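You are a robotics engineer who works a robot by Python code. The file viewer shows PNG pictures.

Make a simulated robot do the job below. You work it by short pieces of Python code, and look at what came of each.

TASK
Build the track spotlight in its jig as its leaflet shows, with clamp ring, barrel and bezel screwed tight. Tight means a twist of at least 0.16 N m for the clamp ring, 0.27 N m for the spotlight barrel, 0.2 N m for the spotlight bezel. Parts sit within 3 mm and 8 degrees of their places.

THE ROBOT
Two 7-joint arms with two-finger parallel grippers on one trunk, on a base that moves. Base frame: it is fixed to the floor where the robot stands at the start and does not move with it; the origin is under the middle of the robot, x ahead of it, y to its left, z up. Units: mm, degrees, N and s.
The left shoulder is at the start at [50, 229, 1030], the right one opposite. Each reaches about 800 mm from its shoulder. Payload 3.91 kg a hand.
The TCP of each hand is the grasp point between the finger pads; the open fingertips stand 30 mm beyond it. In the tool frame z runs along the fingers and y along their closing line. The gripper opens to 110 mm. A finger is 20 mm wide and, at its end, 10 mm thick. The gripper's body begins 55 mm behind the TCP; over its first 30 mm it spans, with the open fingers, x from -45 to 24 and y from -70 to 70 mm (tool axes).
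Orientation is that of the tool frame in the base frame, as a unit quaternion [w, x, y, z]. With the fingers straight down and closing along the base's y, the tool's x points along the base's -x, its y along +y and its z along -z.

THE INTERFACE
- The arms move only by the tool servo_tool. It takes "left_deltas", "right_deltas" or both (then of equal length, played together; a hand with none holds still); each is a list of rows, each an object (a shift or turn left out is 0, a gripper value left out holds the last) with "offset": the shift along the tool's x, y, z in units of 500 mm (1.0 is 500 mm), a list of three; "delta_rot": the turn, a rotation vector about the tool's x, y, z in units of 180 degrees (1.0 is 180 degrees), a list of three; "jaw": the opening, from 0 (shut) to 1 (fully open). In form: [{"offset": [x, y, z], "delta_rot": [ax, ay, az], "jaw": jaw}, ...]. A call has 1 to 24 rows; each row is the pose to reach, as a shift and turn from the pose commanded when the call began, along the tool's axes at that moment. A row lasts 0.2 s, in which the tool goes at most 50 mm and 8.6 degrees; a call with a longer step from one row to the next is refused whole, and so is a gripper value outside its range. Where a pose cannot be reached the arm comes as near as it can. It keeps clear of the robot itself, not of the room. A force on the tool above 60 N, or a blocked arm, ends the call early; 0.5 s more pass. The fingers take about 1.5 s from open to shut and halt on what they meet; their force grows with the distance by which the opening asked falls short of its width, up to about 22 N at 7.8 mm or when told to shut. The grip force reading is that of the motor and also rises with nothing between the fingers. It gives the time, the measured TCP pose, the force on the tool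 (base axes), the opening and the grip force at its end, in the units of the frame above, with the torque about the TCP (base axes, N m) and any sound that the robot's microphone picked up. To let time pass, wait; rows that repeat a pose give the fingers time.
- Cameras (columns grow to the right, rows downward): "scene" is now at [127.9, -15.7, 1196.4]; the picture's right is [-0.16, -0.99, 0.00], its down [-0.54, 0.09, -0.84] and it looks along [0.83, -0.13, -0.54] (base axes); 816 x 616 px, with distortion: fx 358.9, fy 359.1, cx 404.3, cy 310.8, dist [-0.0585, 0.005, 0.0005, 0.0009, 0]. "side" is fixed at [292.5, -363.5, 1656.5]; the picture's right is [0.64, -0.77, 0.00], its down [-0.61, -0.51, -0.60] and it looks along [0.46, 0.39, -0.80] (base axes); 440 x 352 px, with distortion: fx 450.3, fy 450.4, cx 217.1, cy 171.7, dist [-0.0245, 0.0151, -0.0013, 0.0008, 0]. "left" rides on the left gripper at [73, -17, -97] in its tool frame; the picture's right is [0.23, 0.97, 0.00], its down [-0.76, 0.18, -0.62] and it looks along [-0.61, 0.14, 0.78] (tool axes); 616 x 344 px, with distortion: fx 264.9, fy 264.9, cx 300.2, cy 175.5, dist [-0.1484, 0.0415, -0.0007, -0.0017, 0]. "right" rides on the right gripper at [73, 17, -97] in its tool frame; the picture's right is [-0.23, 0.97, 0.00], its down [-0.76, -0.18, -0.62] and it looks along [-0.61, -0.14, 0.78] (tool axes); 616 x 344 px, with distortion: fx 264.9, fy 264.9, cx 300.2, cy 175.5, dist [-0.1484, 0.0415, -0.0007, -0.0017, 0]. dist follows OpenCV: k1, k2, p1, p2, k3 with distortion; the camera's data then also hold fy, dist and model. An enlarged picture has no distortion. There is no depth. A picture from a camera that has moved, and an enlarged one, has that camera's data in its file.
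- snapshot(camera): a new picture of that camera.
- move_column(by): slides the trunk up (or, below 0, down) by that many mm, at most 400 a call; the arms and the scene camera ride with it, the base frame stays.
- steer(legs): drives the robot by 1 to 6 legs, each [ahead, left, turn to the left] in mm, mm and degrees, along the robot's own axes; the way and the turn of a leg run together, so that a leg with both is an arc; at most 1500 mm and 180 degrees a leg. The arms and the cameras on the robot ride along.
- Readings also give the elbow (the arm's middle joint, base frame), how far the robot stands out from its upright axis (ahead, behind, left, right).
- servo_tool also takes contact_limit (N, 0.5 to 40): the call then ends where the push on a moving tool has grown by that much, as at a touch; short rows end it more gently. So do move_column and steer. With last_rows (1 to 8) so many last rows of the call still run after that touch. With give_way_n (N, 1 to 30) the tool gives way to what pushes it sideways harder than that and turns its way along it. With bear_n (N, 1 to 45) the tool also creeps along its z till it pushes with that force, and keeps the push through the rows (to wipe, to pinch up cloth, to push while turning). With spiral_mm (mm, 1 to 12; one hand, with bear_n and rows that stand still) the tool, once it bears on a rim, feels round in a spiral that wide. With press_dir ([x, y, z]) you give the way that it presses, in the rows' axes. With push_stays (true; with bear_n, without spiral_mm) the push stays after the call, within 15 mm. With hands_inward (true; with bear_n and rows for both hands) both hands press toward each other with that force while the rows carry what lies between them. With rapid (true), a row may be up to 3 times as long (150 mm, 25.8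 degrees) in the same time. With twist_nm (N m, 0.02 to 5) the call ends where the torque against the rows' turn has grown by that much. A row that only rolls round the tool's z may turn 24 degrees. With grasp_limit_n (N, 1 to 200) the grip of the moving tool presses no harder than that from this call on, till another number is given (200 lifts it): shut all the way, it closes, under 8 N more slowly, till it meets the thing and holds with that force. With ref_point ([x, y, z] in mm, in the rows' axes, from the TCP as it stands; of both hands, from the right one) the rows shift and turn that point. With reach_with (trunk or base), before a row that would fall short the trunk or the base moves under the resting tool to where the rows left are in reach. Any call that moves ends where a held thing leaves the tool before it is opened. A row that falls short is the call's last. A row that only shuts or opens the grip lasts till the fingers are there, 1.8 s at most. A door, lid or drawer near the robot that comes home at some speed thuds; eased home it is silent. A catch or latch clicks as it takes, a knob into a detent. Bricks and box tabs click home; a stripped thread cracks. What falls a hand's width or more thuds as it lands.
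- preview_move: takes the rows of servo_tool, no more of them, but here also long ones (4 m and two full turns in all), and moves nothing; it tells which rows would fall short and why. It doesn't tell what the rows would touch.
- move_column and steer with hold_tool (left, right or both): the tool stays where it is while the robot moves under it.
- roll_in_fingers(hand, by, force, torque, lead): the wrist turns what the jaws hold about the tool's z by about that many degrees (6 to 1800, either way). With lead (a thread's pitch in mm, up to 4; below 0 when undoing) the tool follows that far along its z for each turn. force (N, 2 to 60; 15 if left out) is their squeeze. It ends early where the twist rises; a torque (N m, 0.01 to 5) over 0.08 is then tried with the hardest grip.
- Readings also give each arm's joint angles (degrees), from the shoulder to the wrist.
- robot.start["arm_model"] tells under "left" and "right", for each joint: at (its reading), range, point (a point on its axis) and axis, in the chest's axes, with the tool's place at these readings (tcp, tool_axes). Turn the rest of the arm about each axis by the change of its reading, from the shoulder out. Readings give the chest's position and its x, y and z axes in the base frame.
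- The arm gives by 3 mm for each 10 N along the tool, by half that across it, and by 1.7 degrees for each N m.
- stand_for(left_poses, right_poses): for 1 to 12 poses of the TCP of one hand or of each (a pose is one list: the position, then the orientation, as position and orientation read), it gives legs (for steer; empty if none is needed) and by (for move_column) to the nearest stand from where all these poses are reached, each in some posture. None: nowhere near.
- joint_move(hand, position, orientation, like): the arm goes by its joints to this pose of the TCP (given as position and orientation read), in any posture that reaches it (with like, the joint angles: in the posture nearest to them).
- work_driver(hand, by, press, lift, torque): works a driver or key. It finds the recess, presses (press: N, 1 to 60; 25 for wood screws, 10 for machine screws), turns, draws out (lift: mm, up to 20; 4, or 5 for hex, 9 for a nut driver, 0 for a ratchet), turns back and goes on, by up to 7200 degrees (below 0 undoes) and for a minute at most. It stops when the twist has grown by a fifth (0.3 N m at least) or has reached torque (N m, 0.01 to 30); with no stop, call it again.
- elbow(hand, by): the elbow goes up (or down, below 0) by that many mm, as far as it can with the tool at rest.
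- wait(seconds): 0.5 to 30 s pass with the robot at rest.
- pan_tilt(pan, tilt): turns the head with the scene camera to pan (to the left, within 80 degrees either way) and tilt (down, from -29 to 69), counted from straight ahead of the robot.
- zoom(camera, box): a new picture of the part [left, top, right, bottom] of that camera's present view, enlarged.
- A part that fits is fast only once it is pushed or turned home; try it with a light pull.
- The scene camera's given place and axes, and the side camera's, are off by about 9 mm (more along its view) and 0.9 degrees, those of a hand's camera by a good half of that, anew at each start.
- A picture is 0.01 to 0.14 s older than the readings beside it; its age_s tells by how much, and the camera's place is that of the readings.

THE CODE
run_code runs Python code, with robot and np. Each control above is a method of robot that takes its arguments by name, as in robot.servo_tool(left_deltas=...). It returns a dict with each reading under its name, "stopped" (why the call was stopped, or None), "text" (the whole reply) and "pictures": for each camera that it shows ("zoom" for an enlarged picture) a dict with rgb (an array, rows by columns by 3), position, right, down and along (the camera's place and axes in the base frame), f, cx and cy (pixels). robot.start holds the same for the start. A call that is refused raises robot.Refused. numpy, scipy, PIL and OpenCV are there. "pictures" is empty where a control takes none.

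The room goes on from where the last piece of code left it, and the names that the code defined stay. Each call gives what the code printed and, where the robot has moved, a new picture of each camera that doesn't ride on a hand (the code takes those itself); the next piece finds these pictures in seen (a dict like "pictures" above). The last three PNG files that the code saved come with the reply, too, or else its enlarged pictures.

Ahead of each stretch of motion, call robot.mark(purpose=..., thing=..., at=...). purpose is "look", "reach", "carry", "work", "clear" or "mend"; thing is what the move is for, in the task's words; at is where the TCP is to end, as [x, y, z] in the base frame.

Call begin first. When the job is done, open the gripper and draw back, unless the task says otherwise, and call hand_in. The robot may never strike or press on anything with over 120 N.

Request:
begin()

```text
The code runs in /workdir/runs/start0.
time_s: 0.0
left_position: [387.3, 152.7, 1141.4]
left_orientation: [0.0, -0.001, 1.0, 0.001]
left_ft_force: [-0.4, -0.4, -0.2]
left_wrist_torque: [0.02, -0.01, -0.02]
left_width: 110.0
left_gripper_force: 0.1
left_joint angles: [127.3, 34.6, -83.7, 90.3, -56.4, 115.2, -114.7]
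left_elbow: [261.0, 389.1, 1192.6]
right_position: [330.0, -125.8, 1097.2]
right_orientation: [-0.001, 0.0, 1.0, 0.0]
right_ft_force: [0.4, -0.8, -0.1]
right_wrist_torque: [-0.01, 0.0, 0.0]
right_width: 109.8
right_gripper_force: 0.0
right_joint angles: [115.0, 34.5, -68.5, 107.4, -56.6, 115.2, -95.3]
right_elbow: [288.0, -387.8, 1147.0]
trunk travel left (down, up): [-250.0, 253.0]
robot x, y, heading: [4.3, 1.2, 0.1]
stands out: [432.0, 295.0, 453.0, 456.0]
chest position: [0.5, 0.2, 1029.4]
chest axes: [[1.0, 0.0, 0.0], [0.0, 1.0, 0.0], [0.0, 0.0, 1.0]]
head pan, tilt: [-9.0, 33.0]
at 0 s; pictures: scene, side
```

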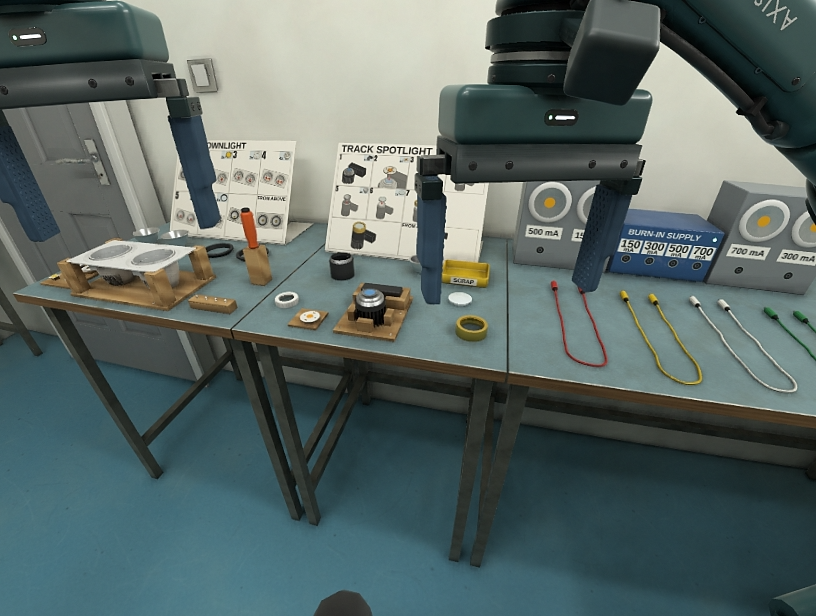

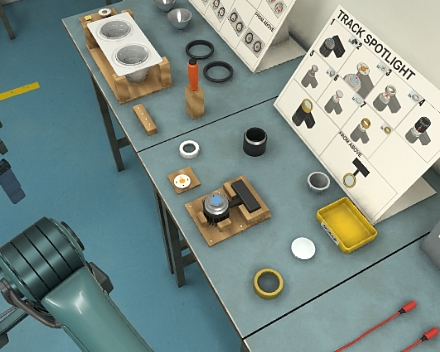

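```python
from PIL import Image
import json
print({k:v for k,v in robot.start.items() if k not in ('pictures','text')})
def save(p,name):
    Image.fromarray(p['rgb']).save(name)
def Z(cam,box,name):
    r=robot.zoom(camera=cam,box=box)
    p=r['pictures']['zoom']
    save(p,name)
    return p
p=Z('side',[270,0,440,230],'z1.png'); print(p['rgb'].shape,{k:v for k,v in p.items() if k!='rgb'})
p=Z('scene',[320,135,500,270],'z2.png')
p=Z('scene',[260,240,510,360],'z3.png')
```

```text
{'stopped': None, 'time_s': 0.0, 'left_position': [387.3, 152.7, 1141.4], 'left_orientation': [0.0, -0.001, 1.0, 0.001], 'left_ft_force': [-0.4, -0.4, -0.2], 'left_wrist_torque': [0.02, -0.01, -0.02], 'left_width': 110.0, 'left_gripper_force': 0.1, 'left_joint angles': [127.3, 34.6, -83.7, 90.3, -56.4, 115.2, -114.7], 'left_elbow': [261.0, 389.1, 1192.6], 'right_position': [330.0, -125.8, 1097.2], 'right_orientation': [-0.001, 0.0, 1.0, 0.0], 'right_ft_force': [0.4, -0.8, -0.1], 'right_wrist_torque': [-0.01, 0.0, 0.0], 'right_width': 109.8, 'right_gripper_force': 0.0, 'right_joint angles': [115.0, 34.5, -68.5, 107.4, -56.6, 115.2, -95.3], 'right_elbow': [288.0, -387.8, 1147.0], 'trunk travel left (down, up)': [-250.0, 253.0], 'robot x, y, heading': [4.3, 1.2, 0.1], 'stands out': [432.0, 295.0, 453.0, 456.0], 'chest position': [0.5, 0.2, 1029.4], 'chest axes': [[1.0, 0.0, 0.0], [0.0, 1.0, 0.0], [0.0, 0.0, 1.0]], 'head pan, tilt': [-9.0, 33.0], 'arm_model': {'left': {'at': [127.32, 34.58, -83.71, 90.35, -56.37, 115.16, -114.68], 'range': [[-66.0, 170.0], [-23.0, 147.0], [-147.0, 147.0], [2.0, 144.0], [-164.0, 164.0], [-115.0, 115.0], [-172.0, 172.0]], 'point': [[50.0, 164.6, 0.0], [50.0, 229.0, 0.0], [110.9, 281.8, 46.4], [260.6, 388.6, 163.3], [310.1, 320.9, 214.3], [387.2, 153.3, 301.2], [387.3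, 153.2, 246.2]], 'axis': [[0.0, -1.0, 0.0], [-0.6063, 0.0, 0.7952], [-0.6548, -0.5675, -0.4992], [0.6521, -0.0902, -0.7528], [-0.3782, 0.8218, -0.4261], [0.9082, 0.4185, 0.001], [-0.0013, 0.0005, 1.0]], 'slides': [False, False, False, False, False, False, False], 'tcp': [387.5, 153.2, 111.2], 'tool_axes': [[-1.0, -0.001, -0.0013], [-0.001, 1.0, -0.0005], [0.0013, -0.0005, -1.0]]}, 'right': {'at': [115.01, 34.5, -68.5, 107.41, -56.58, 115.16, -95.35], 'range': [[-66.0, 170.0], [-23.0, 147.0], [-147.0, 147.0], [2.0, 144.0], [-164.0, 164.0], [-115.0, 115.0], [-172.0, 172.0]], 'point': [[50.0, -164.6, 0.0], [50.0, -229.0, 0.0], [119.5, -281.7, 32.4], [288.0, -389.3, 119.1], [312.3, -309.0, 169.9], [329.5, -125.1, 256.6], [329.5, -125.1, 201.6]], 'axis': [[0.0, -1.0, 0.0], [0.4228, 0.0, -0.9062], [0.7468, -0.5664, 0.3484], [-0.5815, -0.302, 0.7554], [0.0843, 0.9011, 0.4252], [-0.9956, 0.0932, 0.0], [0.0, 0.0001, -1.0]], 'slides': [False, False, False, False, False, False, False], 'tcp': [329.5, -125.1, 66.6], 'tool_axes': [[-1.0, 0.0, 0.0], [0.0, 1.0, 0.0001], [0.0, 0.0001, -1.0]]}}}
(351, 440, 3) {'position': array([ 292.5, -363.5, 1656.5]), 'right': array([ 0.6409, -0.7676,  0.    ]), 'down': array([-0.6118, -0.5108, -0.604 ]), 'along': array([ 0.4637,  0.3871, -0.797 ]), 'f': 683.4, 'cx': 92.0, 'cy': 261.5, 'age_s': 0.021}
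at 0 s; pictures: z1.png, z2.png, z3.png
```

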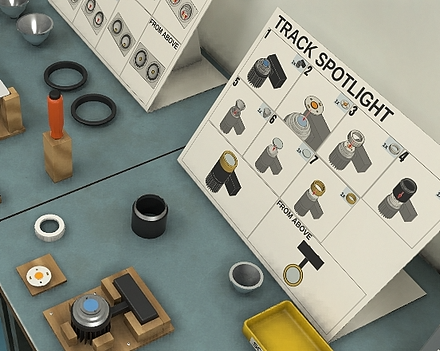

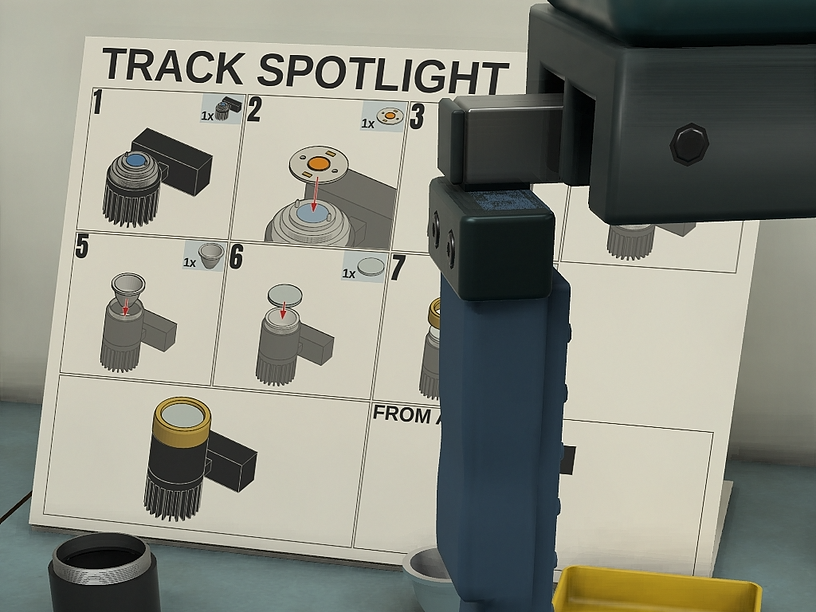

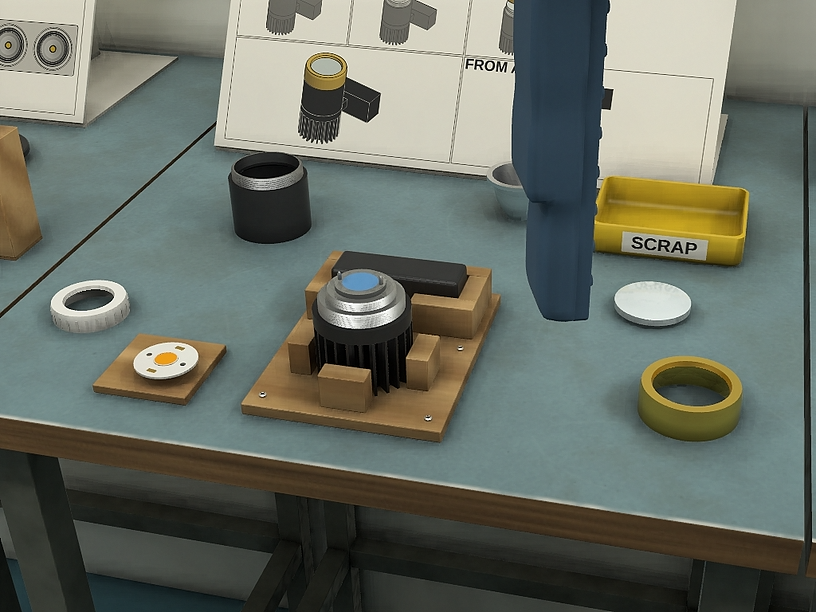

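```python
p=Z('side',[330,20,440,108],'z1.png')
p=Z('side',[290,70,400,158],'z2.png')
p=Z('scene',[368,152,418,192],'z3.png')
```

```text
at 0 s; pictures: z1.png, z2.png, z3.png
```

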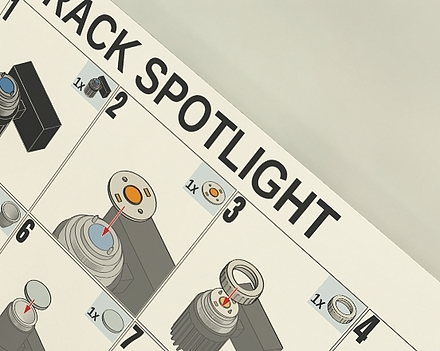

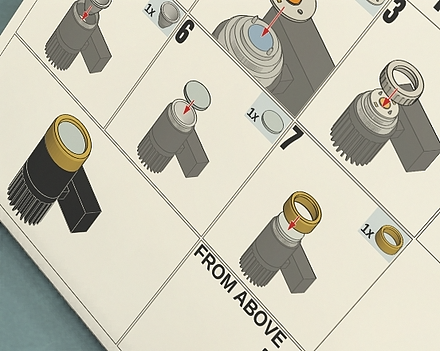

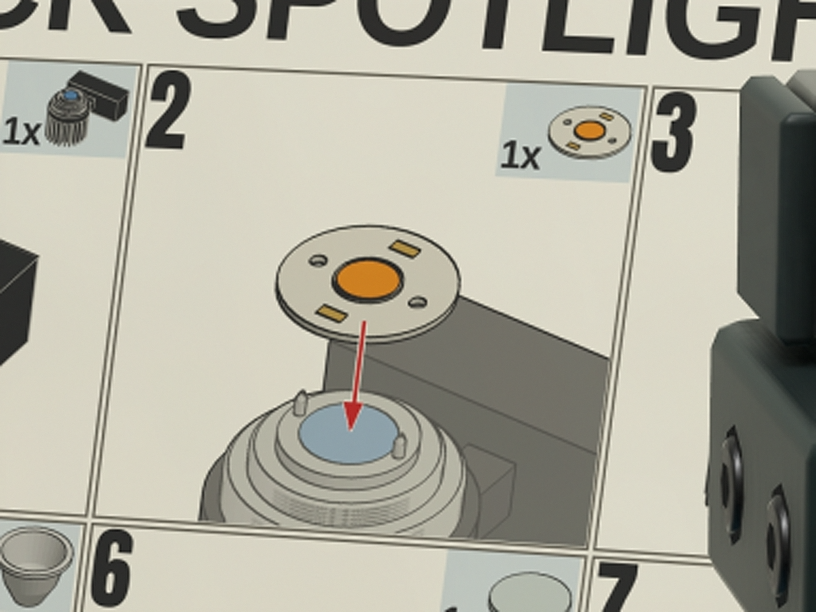

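```python
pa=Z('scene',[330,275,420,345],'z1.png')
pb=Z('scene',[265,280,335,335],'z2.png')
pc=Z('side',[160,130,280,250],'z3.png')
```

```text
at 0 s; pictures: z1.png, z2.png, z3.png
```

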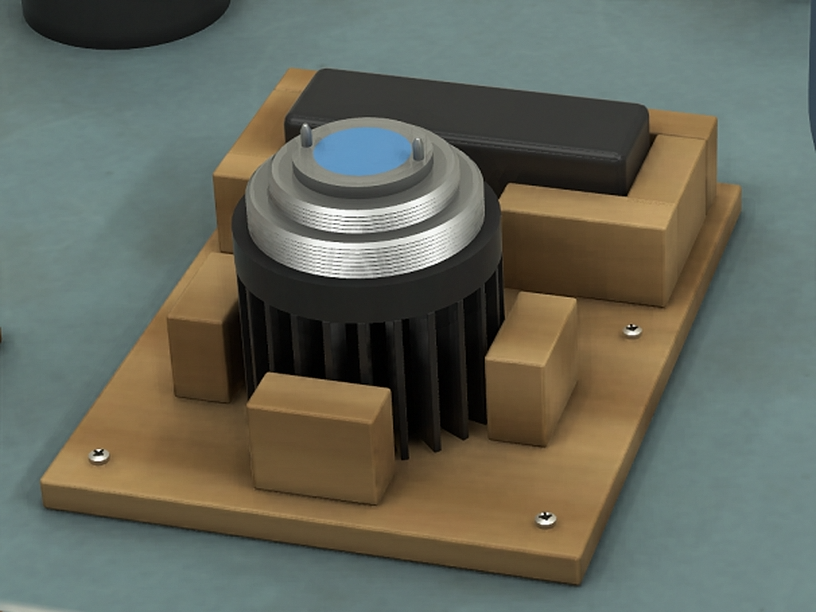

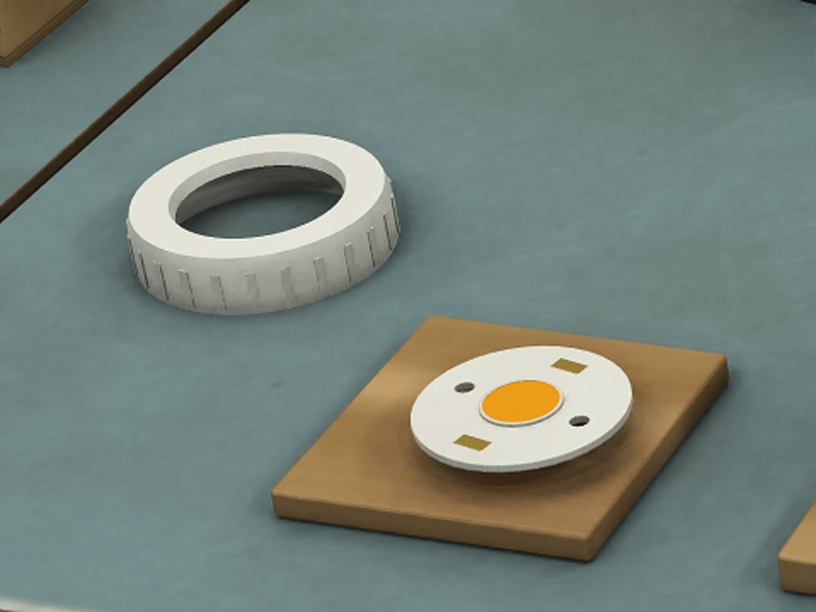

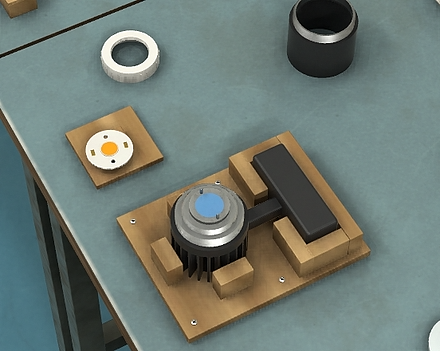

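```python
def Zb(cam,box,name,scale=2):
    r=robot.zoom(camera=cam,box=box)
    p=r['pictures']['zoom']
    im=Image.fromarray(p['rgb'])
    if scale!=1: im=im.resize((im.width*scale,im.height*scale),Image.LANCZOS)
    im.save(name)
    p=dict(p); p['scale']=scale
    return p
sa=Zb('side',[185,180,255,236],'z1.png')
sb=Zb('side',[150,138,220,194],'z2.png')
sc=Zb('side',[230,160,385,310],'z3.png')
for p in (pa,pb,sa,sb,sc): print(p['rgb'].shape,{k:v for k,v in p.items() if k!='rgb'})
```

```text
(612, 816, 3) {'position': array([ 127.9,  -15.7, 1196.4]), 'right': array([-0.1569, -0.9876,  0.    ]), 'down': array([-0.5373,  0.0854, -0.8391]), 'along': array([ 0.8287, -0.1317, -0.544 ]), 'f': 3127.0, 'cx': 664.3, 'cy': 313.2, 'age_s': 0.039}
(612, 816, 3) {'position': array([ 127.9,  -15.7, 1196.4]), 'right': array([-0.1569, -0.9876,  0.    ]), 'down': array([-0.5373,  0.0854, -0.8391]), 'along': array([ 0.8287, -0.1317, -0.544 ]), 'f': 3957.1, 'cx': 1567.0, 'cy': 343.2, 'age_s': 0.039}
(351, 440, 3) {'position': array([ 292.5, -363.5, 1656.5]), 'right': array([ 0.6409, -0.7676,  0.    ]), 'down': array([-0.6118, -0.5108, -0.604 ]), 'along': array([ 0.4637,  0.3871, -0.797 ]), 'f': 2816.6, 'cx': 201.7, 'cy': -52.1, 'age_s': 0.021, 'scale': 2}
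(351, 440, 3) {'position': array([ 292.5, -363.5, 1656.5]), 'right': array([ 0.6409, -0.7676,  0.    ]), 'down': array([-0.6118, -0.5108, -0.604 ]), 'along': array([ 0.4637,  0.3871, -0.797 ]), 'f': 2816.6, 'cx': 421.0, 'cy': 210.9, 'age_s': 0.021, 'scale': 2}
(351, 440, 3) {'position': array([ 292.5, -363.5, 1656.5]), 'right': array([ 0.6409, -0.7676,  0.    ]), 'down': array([-0.6118, -0.5108, -0.604 ]), 'along': array([ 0.4637,  0.3871, -0.797 ]), 'f': 1046.9, 'cx': 8.8, 'cy': 27.2, 'age_s': 0.021, 'scale': 2}
at 0 s; pictures: z1.png, z2.png, z3.png
```

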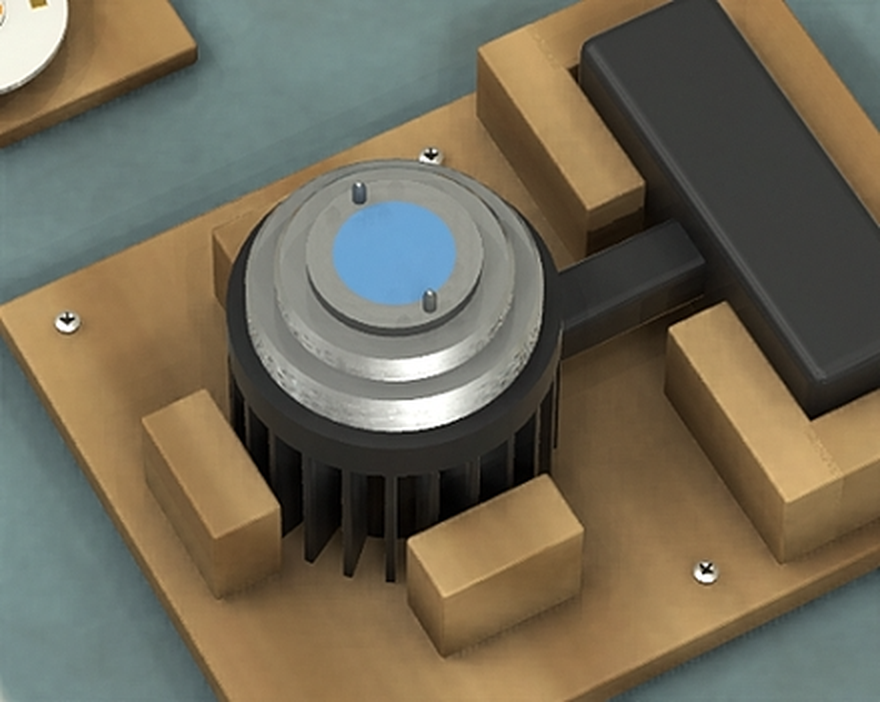

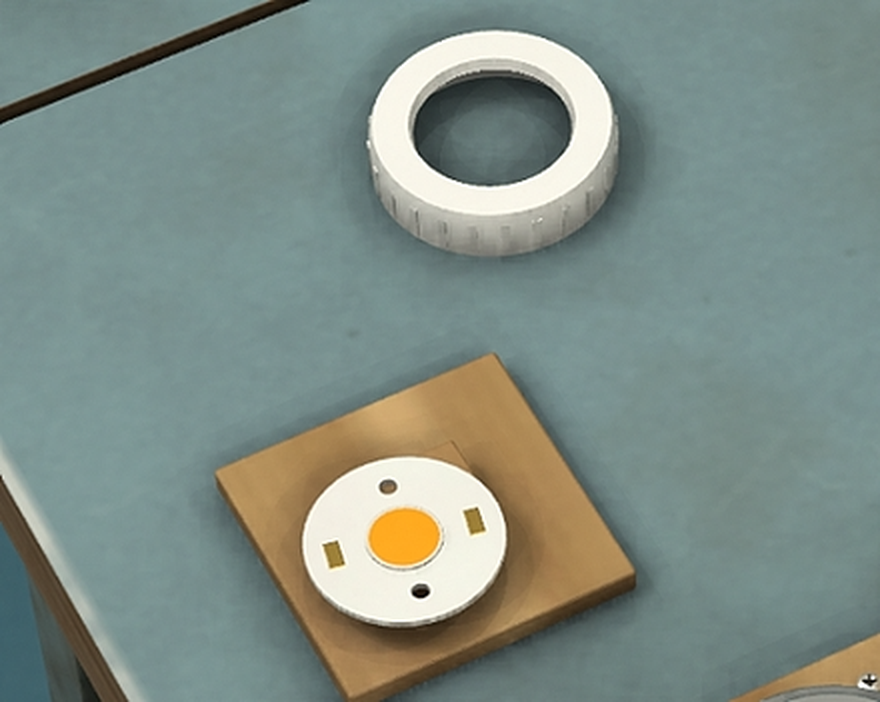

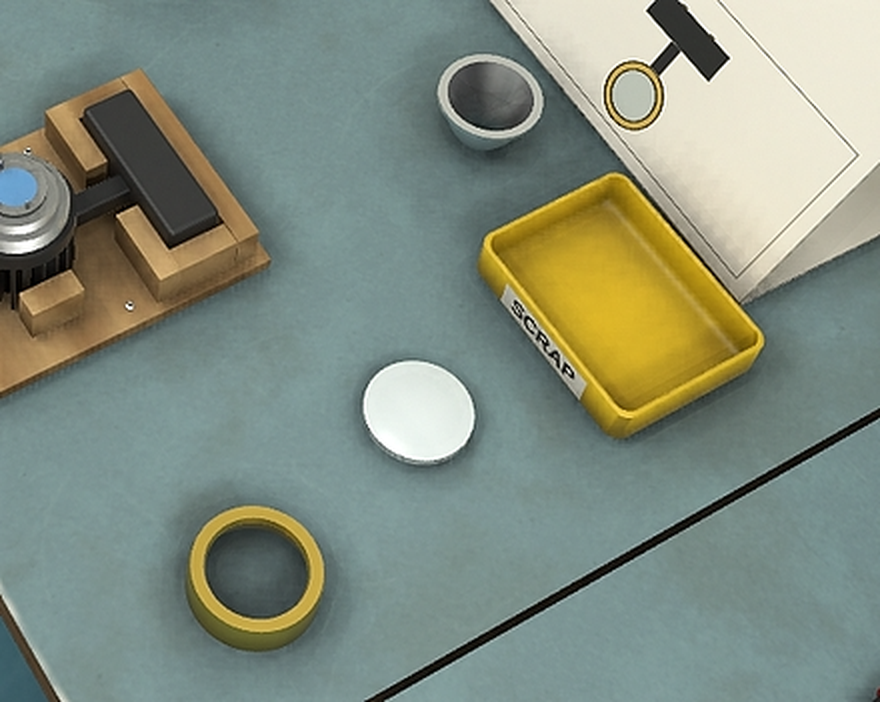

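```python
def ray(p,u,v):
    s=p.get('scale',1)
    if s!=1:
        u=(u+0.5)/s-0.5; v=(v+0.5)/s-0.5
    x=(u-p['cx'])/p['f']; y=(v-p['cy'])/p.get('fy',p['f'])
    if 'dist' in p and p['dist'] is not None:
        import cv2
        K=np.array([[p['f'],0,p['cx']],[0,p.get('fy',p['f']),p['cy']],[0,0,1]])
        x,y=cv2.undistortPointsIter(np.array([[[u,v]]],float),K,np.array(p['dist'],float),None,None,(3,100,1e-10))[0,0]
    d=np.array(p['along'])+x*np.array(p['right'])+y*np.array(p['down'])
    return np.array(p['position'],float),d/np.linalg.norm(d)
def tri(*obs):
    A=np.zeros((3,3));b=np.zeros(3);R=[ray(*o) for o in obs]
    for o,d in R:
        M=np.eye(3)-np.outer(d,d);A+=M;b+=M@o
    X=np.linalg.solve(A,b)
    return X,[round(float(np.linalg.norm(np.cross(X-o,d))),2) for o,d in R]
def onz(p,u,v,z):
    o,d=ray(p,u,v); return o+d*(z-o[2])/d[2]
np.set_printoptions(precision=2,suppress=True,linewidth=150)
print('pad',tri((pa,362,151),(sa,394,252)))
print('pinL tip',tri((pa,306,125),(sa,359,184)))
print('pinR tip',tri((pa,418,139),(sa,430,292)))
print('screw1',tri((pa,99,456),(sa,67,321)))
print('screw2',tri((pa,632,330),(sa,706,571)))
print('led',tri((pb,521,402),(sb,404,537)))
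print('holeL',tri((pb,464,387),(sb,388,486)))
print('holeR',tri((pb,579,421),(sb,421,591)))
print('ring',tri((pb,260,195),(sb,492,122)))
print('corner',tri((pb,592,538),(sb,349,698)),tri((pb,728,355),(sb,636,572)),tri((pb,273,494),(sb,217,472)))
sd=Zb('side',[225,110,295,166],'z1.png')
se=Zb('side',[370,80,440,160],'z2.png')
pd=Zb('scene',[315,240,375,285],'z3.png',1)
print(seen.keys() if 'seen' in globals() else None); print({k:v for k,v in robot.start['pictures']['scene'].items() if k!='rgb'})
```

```text
pad (array([683.37, -37.64, 880.89]), [4.88, 4.88])
pinL tip (array([687.57, -26.75, 885.62]), [4.98, 4.98])
pinR tip (array([678.98, -48.87, 885.14]), [4.82, 4.82])
screw1 (array([664.18,  20.8 , 824.87]), [4.89, 4.89])
screw2 (array([696.78, -94.89, 822.83]), [4.78, 4.78])
led (array([698.61,  75.05, 831.95]), [5.58, 5.58])
holeL (array([705.3 ,  84.99, 831.67]), [5.72, 5.72])
holeR (array([692.08,  65.16, 831.35]), [5.4, 5.4])
ring (array([783.34, 128.92, 828.09]), [7.05, 7.05])
corner (array([670.46,  63.39, 822.84]), [5.68, 5.68]) (array([724.8 ,  42.89, 821.35]), [5.81, 5.81]) (array([692.38, 116.44, 822.16]), [5.79, 5.79])
dict_keys(['scene', 'side'])
{'position': array([ 127.9,  -15.7, 1196.4]), 'right': array([-0.16, -0.99,  0.  ]), 'down': array([-0.54,  0.09, -0.84]), 'along': array([ 0.83, -0.13, -0.54]), 'f': 358.9, 'cx': 404.3, 'cy': 310.8, 'fy': 359.1, 'dist': array([-0.06,  0.01,  0.  ,  0.  ,  0.  ]), 'model': 'radial', 'age_s': 0.039}
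at 0 s; pictures: z1.png, z2.png, z3.png
```

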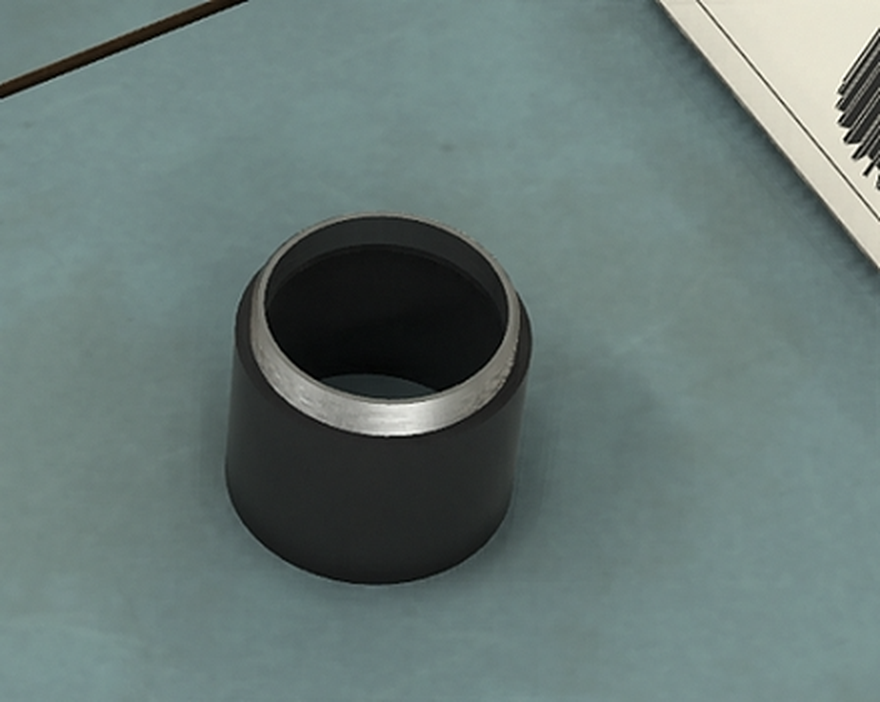

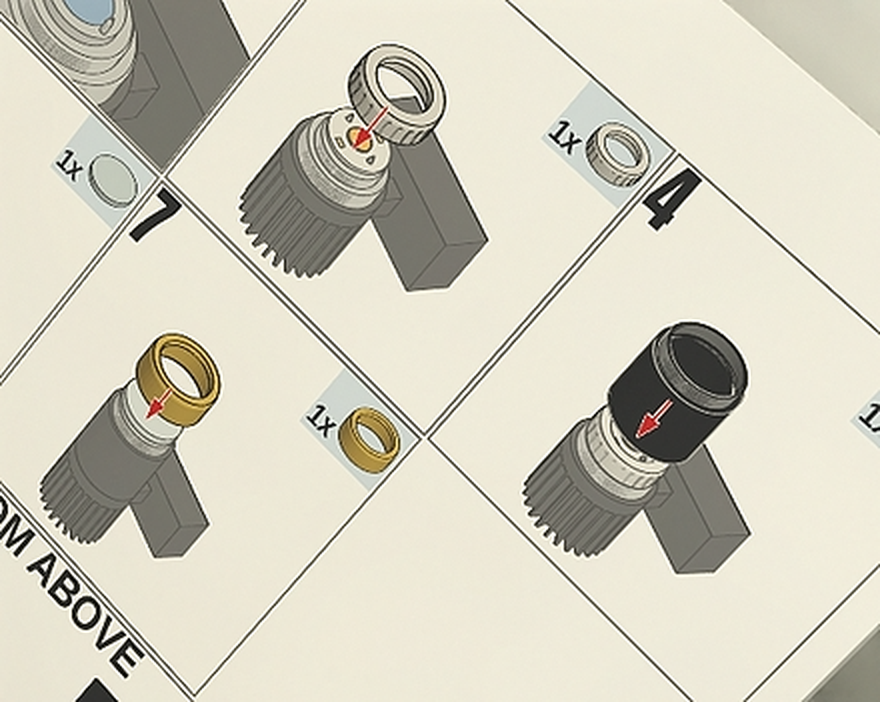

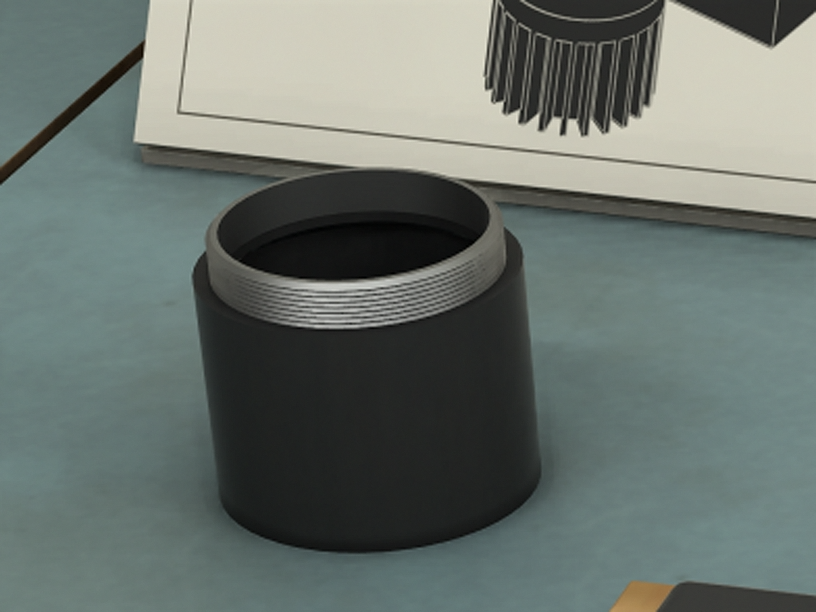

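```python
pe=Zb('scene',[400,245,510,350],'z1.png',1)
S0=robot.start['pictures']['scene']; D0=robot.start['pictures']['side']
print('barrel top',tri((pd,356,227),(sd,385,308)))
for uv in [(240,332),(380,354),(500,372),(800,420)]:
    print('edge',onz(S0,*uv,815))
for uv in [(137,153),(190,250),(245,340)]:
    print('edge side',onz(D0,*uv,815))
for uv in [(297,518),(313,523),(456,559),(476,565),(157,476)]:
    print('legs',onz(S0,*uv,0))
print('refl',onz(sc,490,95,845),'lens',onz(sc,419,410,820),'bezel',onz(sc,257,569,835))
for uv in [(327,250),(480,262)]: print('leaflet base',onz(S0,*uv,815))
print('leaflet top',tri((S0,338,143),(D0,338,4)))
```

```text
barrel top (array([892.62,  14.94, 861.68]), [7.76, 7.76])
edge [686.05 197.32 815.  ]
edge [585.92 -47.9  815.  ]
edge [ 513.14 -227.39  815.  ]
edge [ 344.71 -611.42  815.  ]
edge side [701.26 230.62 815.  ]
edge side [589.61 -42.23 815.  ]
edge side [ 517.58 -242.11  815.  ]
legs [770.79 239.65   0.  ]
legs [746.97 186.62   0.  ]
legs [ 571.95 -243.2     0.  ]
legs [ 545.9  -297.46    0.  ]
legs [992.33 768.16   0.  ]
refl [ 891.09 -158.44  845.  ] lens [ 741.38 -220.74  820.  ] bezel [ 628.48 -212.2   835.  ]
leaflet base [1034.96   48.57  815.  ]
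leaflet base [ 899.3  -328.53  815.  ]
leaflet top (array([1172.71,    5.76, 1066.98]), [11.42, 11.42])
at 0 s; pictures: z1.png
```

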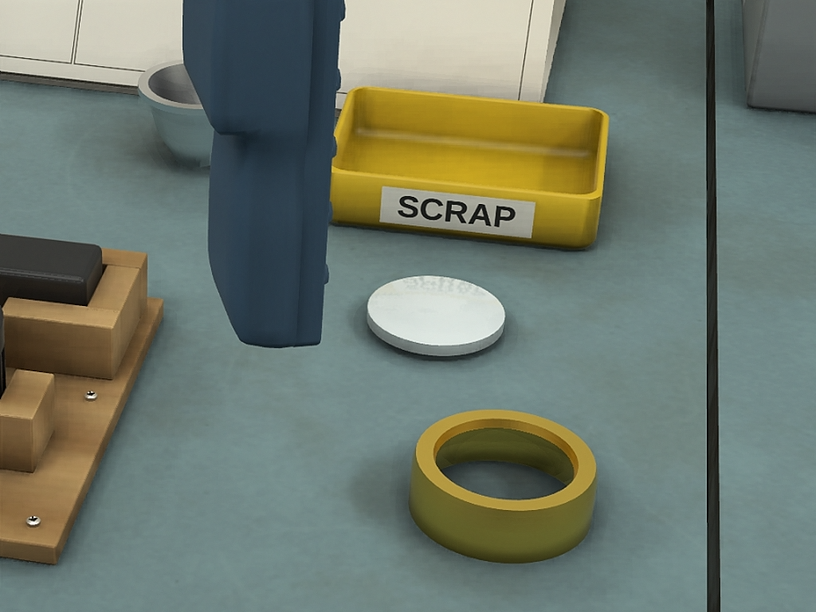

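```python
from scipy.spatial.transform import Rotation as Rot
def Rdown(yaw):
    return Rot.from_euler('z',yaw,degrees=True)*Rot.from_quat([0,1,0,0])
def q_wxyz(R):
    q=R.as_quat(); return [float(q[3]),float(q[0]),float(q[1]),float(q[2])]
def R_of(q): return Rot.from_quat([q[1],q[2],q[3],q[0]])
print('driver top',tri((S0,246,209),(D0,192,60)))
robot.mark(purpose='look',thing='track spotlight jig',at=[387.3,152.7,1141.4])
r=robot.pan_tilt(pan=0,tilt=52); print(r['text'])
L=[[683,-38,910],[699,75,858],[783,129,845],[893,15,860],[683,-38,1010]]
Rr=[[891,-158,860],[741,-221,846],[628,-212,846],[683,-38,990]]
q=q_wxyz(Rdown(-21))
print(robot.stand_for(left_poses=[p+q for p in L],right_poses=[p+q for p in Rr])['text'])
print(robot.stand_for(left_poses=[p+q for p in L+Rr])['text'])
```

```text
driver top (array([887.71, 199.59, 985.62]), [10.68, 10.68])
time_s: 1.2
left_position: [387.3, 152.7, 1141.4]
left_orientation: [0.0, -0.001, 1.0, 0.001]
left_ft_force: [-1.3, -0.7, 0.8]
left_wrist_torque: [0.02, 0.06, -0.03]
left_width: 110.0
left_gripper_force: 0.1
left_joint angles: [127.3, 34.6, -83.7, 90.3, -56.4, 115.2, -114.7]
left_elbow: [261.0, 389.1, 1192.6]
right_position: [330.0, -125.8, 1097.2]
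right_orientation: [-0.001, 0.0, 1.0, 0.0]
right_ft_force: [0.3, 0.6, -0.2]
right_wrist_torque: [0.01, -0.01, -0.02]
right_width: 109.8
right_gripper_force: 0.1
right_joint angles: [115.0, 34.5, -68.5, 107.4, -56.6, 115.2, -95.3]
right_elbow: [288.0, -387.8, 1147.0]
trunk travel left (down, up): [-250.0, 253.0]
robot x, y, heading: [4.3, 1.2, 0.1]
stands out: [432.0, 295.0, 453.0, 456.0]
chest position: [0.5, 0.2, 1029.4]
chest axes: [[1.0, 0.0, 0.0], [0.0, 1.0, 0.0], [0.0, 0.0, 1.0]]
head pan, tilt: [0.0, 52.0]
legs: [[375.0, 75.0, 0.0]]
by: 200.0
legs: [[225.0, -75.0, 0.0], [0.0, 0.0, -60.0]]
by: 0.0
at 1 s; pictures: scene, side
```

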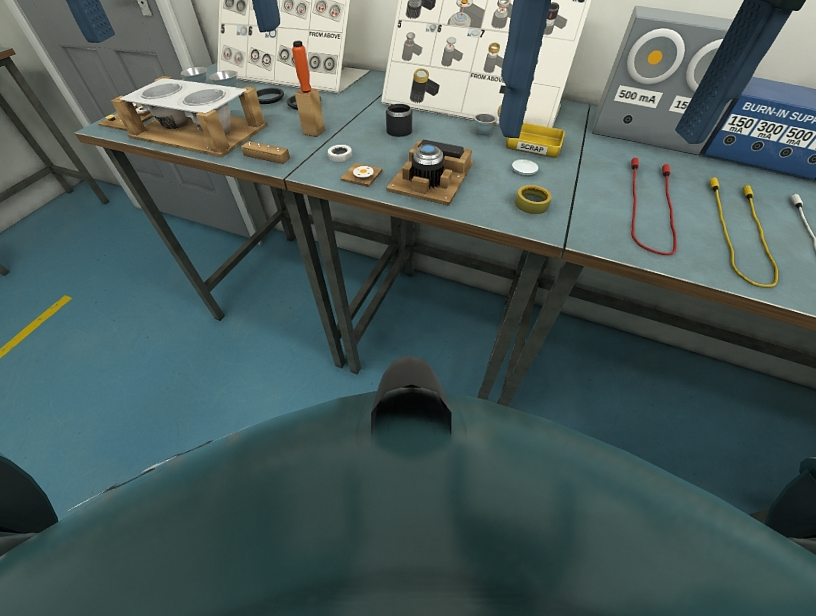

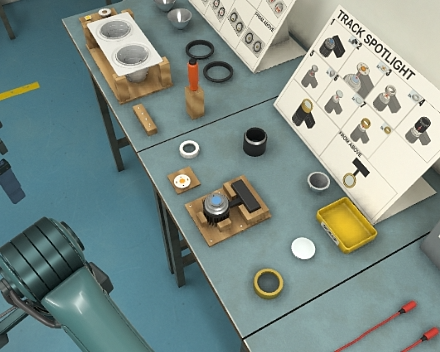

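```python
AM=robot.start['arm_model']
def fk(hand,qd):
    m=AM[hand]; R=Rot.identity(); t=np.zeros(3); pts=[]
    for i in range(7):
        ax=np.array(m['axis'][i]); ax=ax/np.linalg.norm(ax); p=np.array(m['point'][i])
        pts.append(R.apply(p)+t)
        Ri=Rot.from_rotvec(ax*np.radians(qd[i]-m['at'][i]))
        t=R.apply(p-Ri.apply(p))+t; R=R*Ri
    T=Rot.from_matrix(np.array(m['tool_axes']).T)
    return R.apply(m['tcp'])+t,R*T,pts
from scipy.optimize import least_squares
def ik(hand,p,R,q0):
    rg=np.array(AM[hand]['range']); q0=np.clip(q0,rg[:,0]+.5,rg[:,1]-.5)
    def f(q):
        P,RR,_=fk(hand,q)
        return np.r_[P-p,(RR*R.inv()).as_rotvec()*300,(q-q0)*0.01]
    s=least_squares(f,q0,bounds=(rg[:,0],rg[:,1]))
    return s.x,np.linalg.norm(s.fun[:6])
H=-21.2; A_=np.array([np.cos(np.radians(H)),np.sin(np.radians(H)),0]); L_=np.array([-A_[1],A_[0],0])
parts=dict(house=[683,-38,910],houseHi=[683,-38,1010],led=[699,75,858],ring=[783,129,845],barrel=[893,15,860],refl=[891,-158,860],lens=[741,-221,846],bezel=[628,-212,846])
for (a,l,zc) in [(285,212,1030),(285,110,1030)]:
  for hand in ('left','right'):
    for k,p in parts.items():
        p=np.array(p,float); pc=np.array([p@A_-a,p@L_-l,p[2]-zc])
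        q,e=ik(hand,pc,Rdown(0),np.array(AM[hand]['at']))
        print(a,l,hand,k,pc,q.round(0),round(e,1),fk(hand,q)[2][3].round(0))
```

```text
285 212 left house [ 365.52   -0.44 -120.  ] [107.  17. -94. 107. -74.  86. -91.] 0.0 [340. 299.  86.]
285 212 left houseHi [365.52  -0.44 -20.  ] [117.  16. -89.  99. -63.  94. -95.] 0.0 [319. 295. 140.]
285 212 left led [ 339.57  110.7  -172.  ] [101.  39. -98. 126. -84.  84. -94.] 0.0 [300. 407.  46.]
285 212 left ring [ 398.36  191.42 -185.  ] [ 100.   51. -101.  118.  -86.   84. -114.] 0.0 [259. 456.  33.]
285 212 left barrel [ 542.14  124.92 -170.  ] [  99.   25. -100.   77.  -81.   86. -130.] 0.0 [336. 343.  40.]
285 212 left refl [ 602.84  -37.1  -170.  ] [  93.  -22. -103.    8.  -75.   91. -151.] 2.1 [330.  95.  10.]
285 212 left lens [ 485.77 -150.08 -184.  ] [  97.  -19. -102.   46.  -76.   85. -116.] 0.0 [335. 109.  29.]
285 212 left bezel [ 377.16 -182.55 -184.  ] [ 100.  -19. -100.   69.  -76.   81.  -95.] 0.0 [334. 112.  48.]
285 212 right house [ 365.52   -0.44 -120.  ] [ 98.  17. -85. 107. -81.  95. -89.] 0.0 [ 350. -299.   42.]
285 212 right houseHi [365.52  -0.44 -20.  ] [108.  15. -78.  99. -70. 103. -92.] 0.0 [ 338. -291.   97.]
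285 212 right led [ 339.57  110.7  -172.  ] [ 95.  -4. -91.  94. -85.  88. -83.] 0.0 [ 357. -189.   26.]
285 212 right ring [ 398.36  191.42 -185.  ] [ 94. -21. -94.  61. -84.  87. -99.] 0.0 [ 333. -102.   20.]
285 212 right barrel [ 542.14  124.92 -170.  ] [  92.  -23.  -90.   26.  -88.   91. -131.] 2.4 [327. -89.  11.]
285 212 right refl [ 602.84  -37.1  -170.  ] [  93.    1.  -93.   41.  -85.   90. -140.] 0.0 [ 360. -214.   17.]
285 212 right lens [ 485.77 -150.08 -184.  ] [  91.   36.  -90.   95.  -89.   91. -121.] 0.0 [ 312. -396.    3.]
285 212 right bezel [ 377.16 -182.55 -184.  ] [  89.   51.  -88.  122.  -90.   92. -109.] 0.0 [ 259. -459.   -3.]
285 110 left house [ 365.52  101.56 -120.  ] [107.  36. -95. 118. -76.  88. -99.] 0.0 [302. 395.  74.]
285 110 left houseHi [365.52 101.56 -20.  ] [ 117.   34.  -89.  111.  -63.   97. -102.] 0.0 [287. 388. 122.]
285 110 left led [ 339.57  212.7  -172.  ] [ 103.   60. -100.  131.  -85.   86. -110.] 0.0 [219. 488.  35.]
285 110 left ring [ 398.36  293.42 -185.  ] [ 102.   67. -103.  117.  -87.   86. -131.] 0.0 [187. 507.  25.]
285 110 left barrel [ 542.14  226.92 -170.  ] [  99.   39. -101.   80.  -82.   86. -139.] 0.0 [302. 407.  37.]
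285 110 left refl [ 602.84   64.9  -170.  ] [  97.    6. -101.   46.  -78.   87. -141.] 0.0 [359. 240.  31.]
285 110 left lens [ 485.77  -48.08 -184.  ] [  98.    2. -100.   72.  -79.   83. -112.] 0.0 [358. 222.  39.]
285 110 left bezel [ 377.16  -80.55 -184.  ] [100.   1. -99.  93. -80.  81. -90.] 0.0 [356. 216.  50.]
285 110 right house [ 365.52  101.56 -120.  ] [100.  -2. -87.  89. -80.  92. -88.] 0.0 [ 354. -199.   54.]
285 110 right houseHi [365.52 101.56 -20.  ] [110.  -3. -81.  82. -71. 100. -92.] 0.0 [ 338. -192.  110.]
285 110 right led [ 339.57  212.7  -172.  ] [ 94. -23. -90.  68. -86.  90. -89.] 1.5 [327. -89.  17.]
285 110 right ring [ 398.36  293.42 -185.  ] [ 91. -23. -90.  60. -90.  82. -97.] 75.0 [328. -89.   3.]
285 110 right barrel [ 542.14  226.92 -170.  ] [  92.  -23.  -90.   37.  -89.   84. -120.] 69.1 [327. -89.  11.]
285 110 right refl [ 602.84   64.9  -170.  ] [  92.  -23.  -90.   10.  -89.   90. -147.] 12.8 [327. -89.  10.]
285 110 right lens [ 485.77  -48.08 -184.  ] [  92.   20.  -91.   86.  -89.   90. -113.] 0.0 [ 348. -316.    7.]
285 110 right bezel [ 377.16  -80.55 -184.  ] [ 90.  32. -89. 116. -90.  91. -96.] 0.0 [ 324. -376.   -0.]
at 1 s; pictures: none, as the robot has not moved
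```

```python
def snap(cam,name=None,scale=1):
    r=robot.snapshot(camera=cam); p=dict(r['pictures'][cam])
    if name:
        im=Image.fromarray(p['rgb'])
        if scale!=1: im=im.resize((im.width*scale,im.height*scale),Image.LANCZOS)
        im.save(name)
    p['scale']=scale
    return p
L0=snap('left','z1.png',2); R0=snap('right','z2.png',2)
print({k:v for k,v in L0.items() if k!='rgb'})
print(onz(R0,600,686,0),onz(R0,600,686,300))
```

```text
{'position': array([ 314.6,  135.8, 1237.6]), 'right': array([-0.23,  0.97, -0.  ]), 'down': array([0.76, 0.18, 0.62]), 'along': array([ 0.61,  0.14, -0.78]), 'f': 264.9, 'cx': 300.2, 'cy': 175.5, 'fy': 264.9, 'dist': array([-0.15,  0.04, -0.  , -0.  ,  0.  ]), 'model': 'radial', 'age_s': 0.021, 'scale': 2}
[3949.47 -974.87    0.  ] [3021.8  -757.29  300.  ]
at 1 s; pictures: z1.png, z2.png
```

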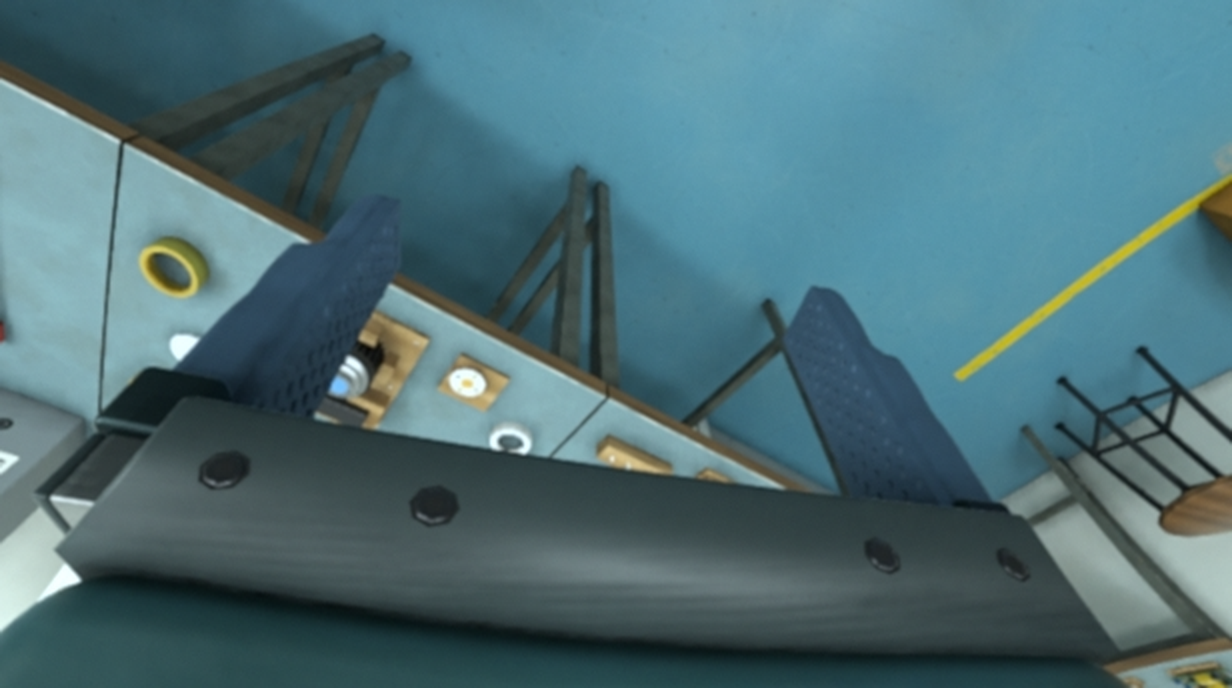

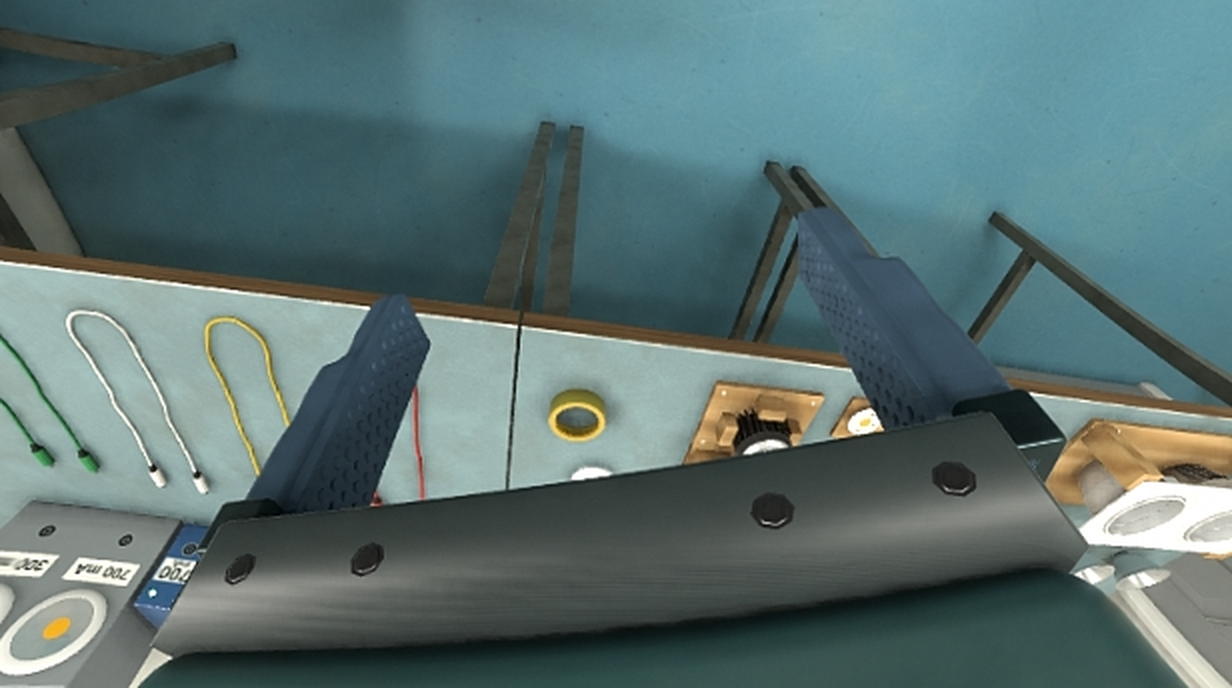

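```python
for z in (0,150,300): print(onz(R0,600,2,z),onz(R0,900,2,z),onz(R0,1200,2,z))
l1=Zb('left',[150,140,290,235],'z1.png',2)
r1=Zb('right',[330,170,470,250],'z2.png',2)
print({k:v for k,v in l1.items() if k!='rgb'})
```

```text
[ 327.35 -127.31    0.  ] [440.8  471.57   0.  ] [ 570.37 1088.85    0.  ]
[ 318.4  -124.96  150.  ] [417.6  398.71 150.  ] [530.9  938.47 150.  ]
[ 309.45 -122.61  300.  ] [394.41 325.85 300.  ] [491.44 788.08 300.  ]
{'position': array([ 314.6,  135.8, 1237.6]), 'right': array([-0.23,  0.97, -0.  ]), 'down': array([0.76, 0.18, 0.62]), 'along': array([ 0.61,  0.14, -0.78]), 'f': 917.8, 'cx': 599.8, 'cy': 128.7, 'age_s': 0.021, 'scale': 2}
at 1 s; pictures: z1.png, z2.png
```

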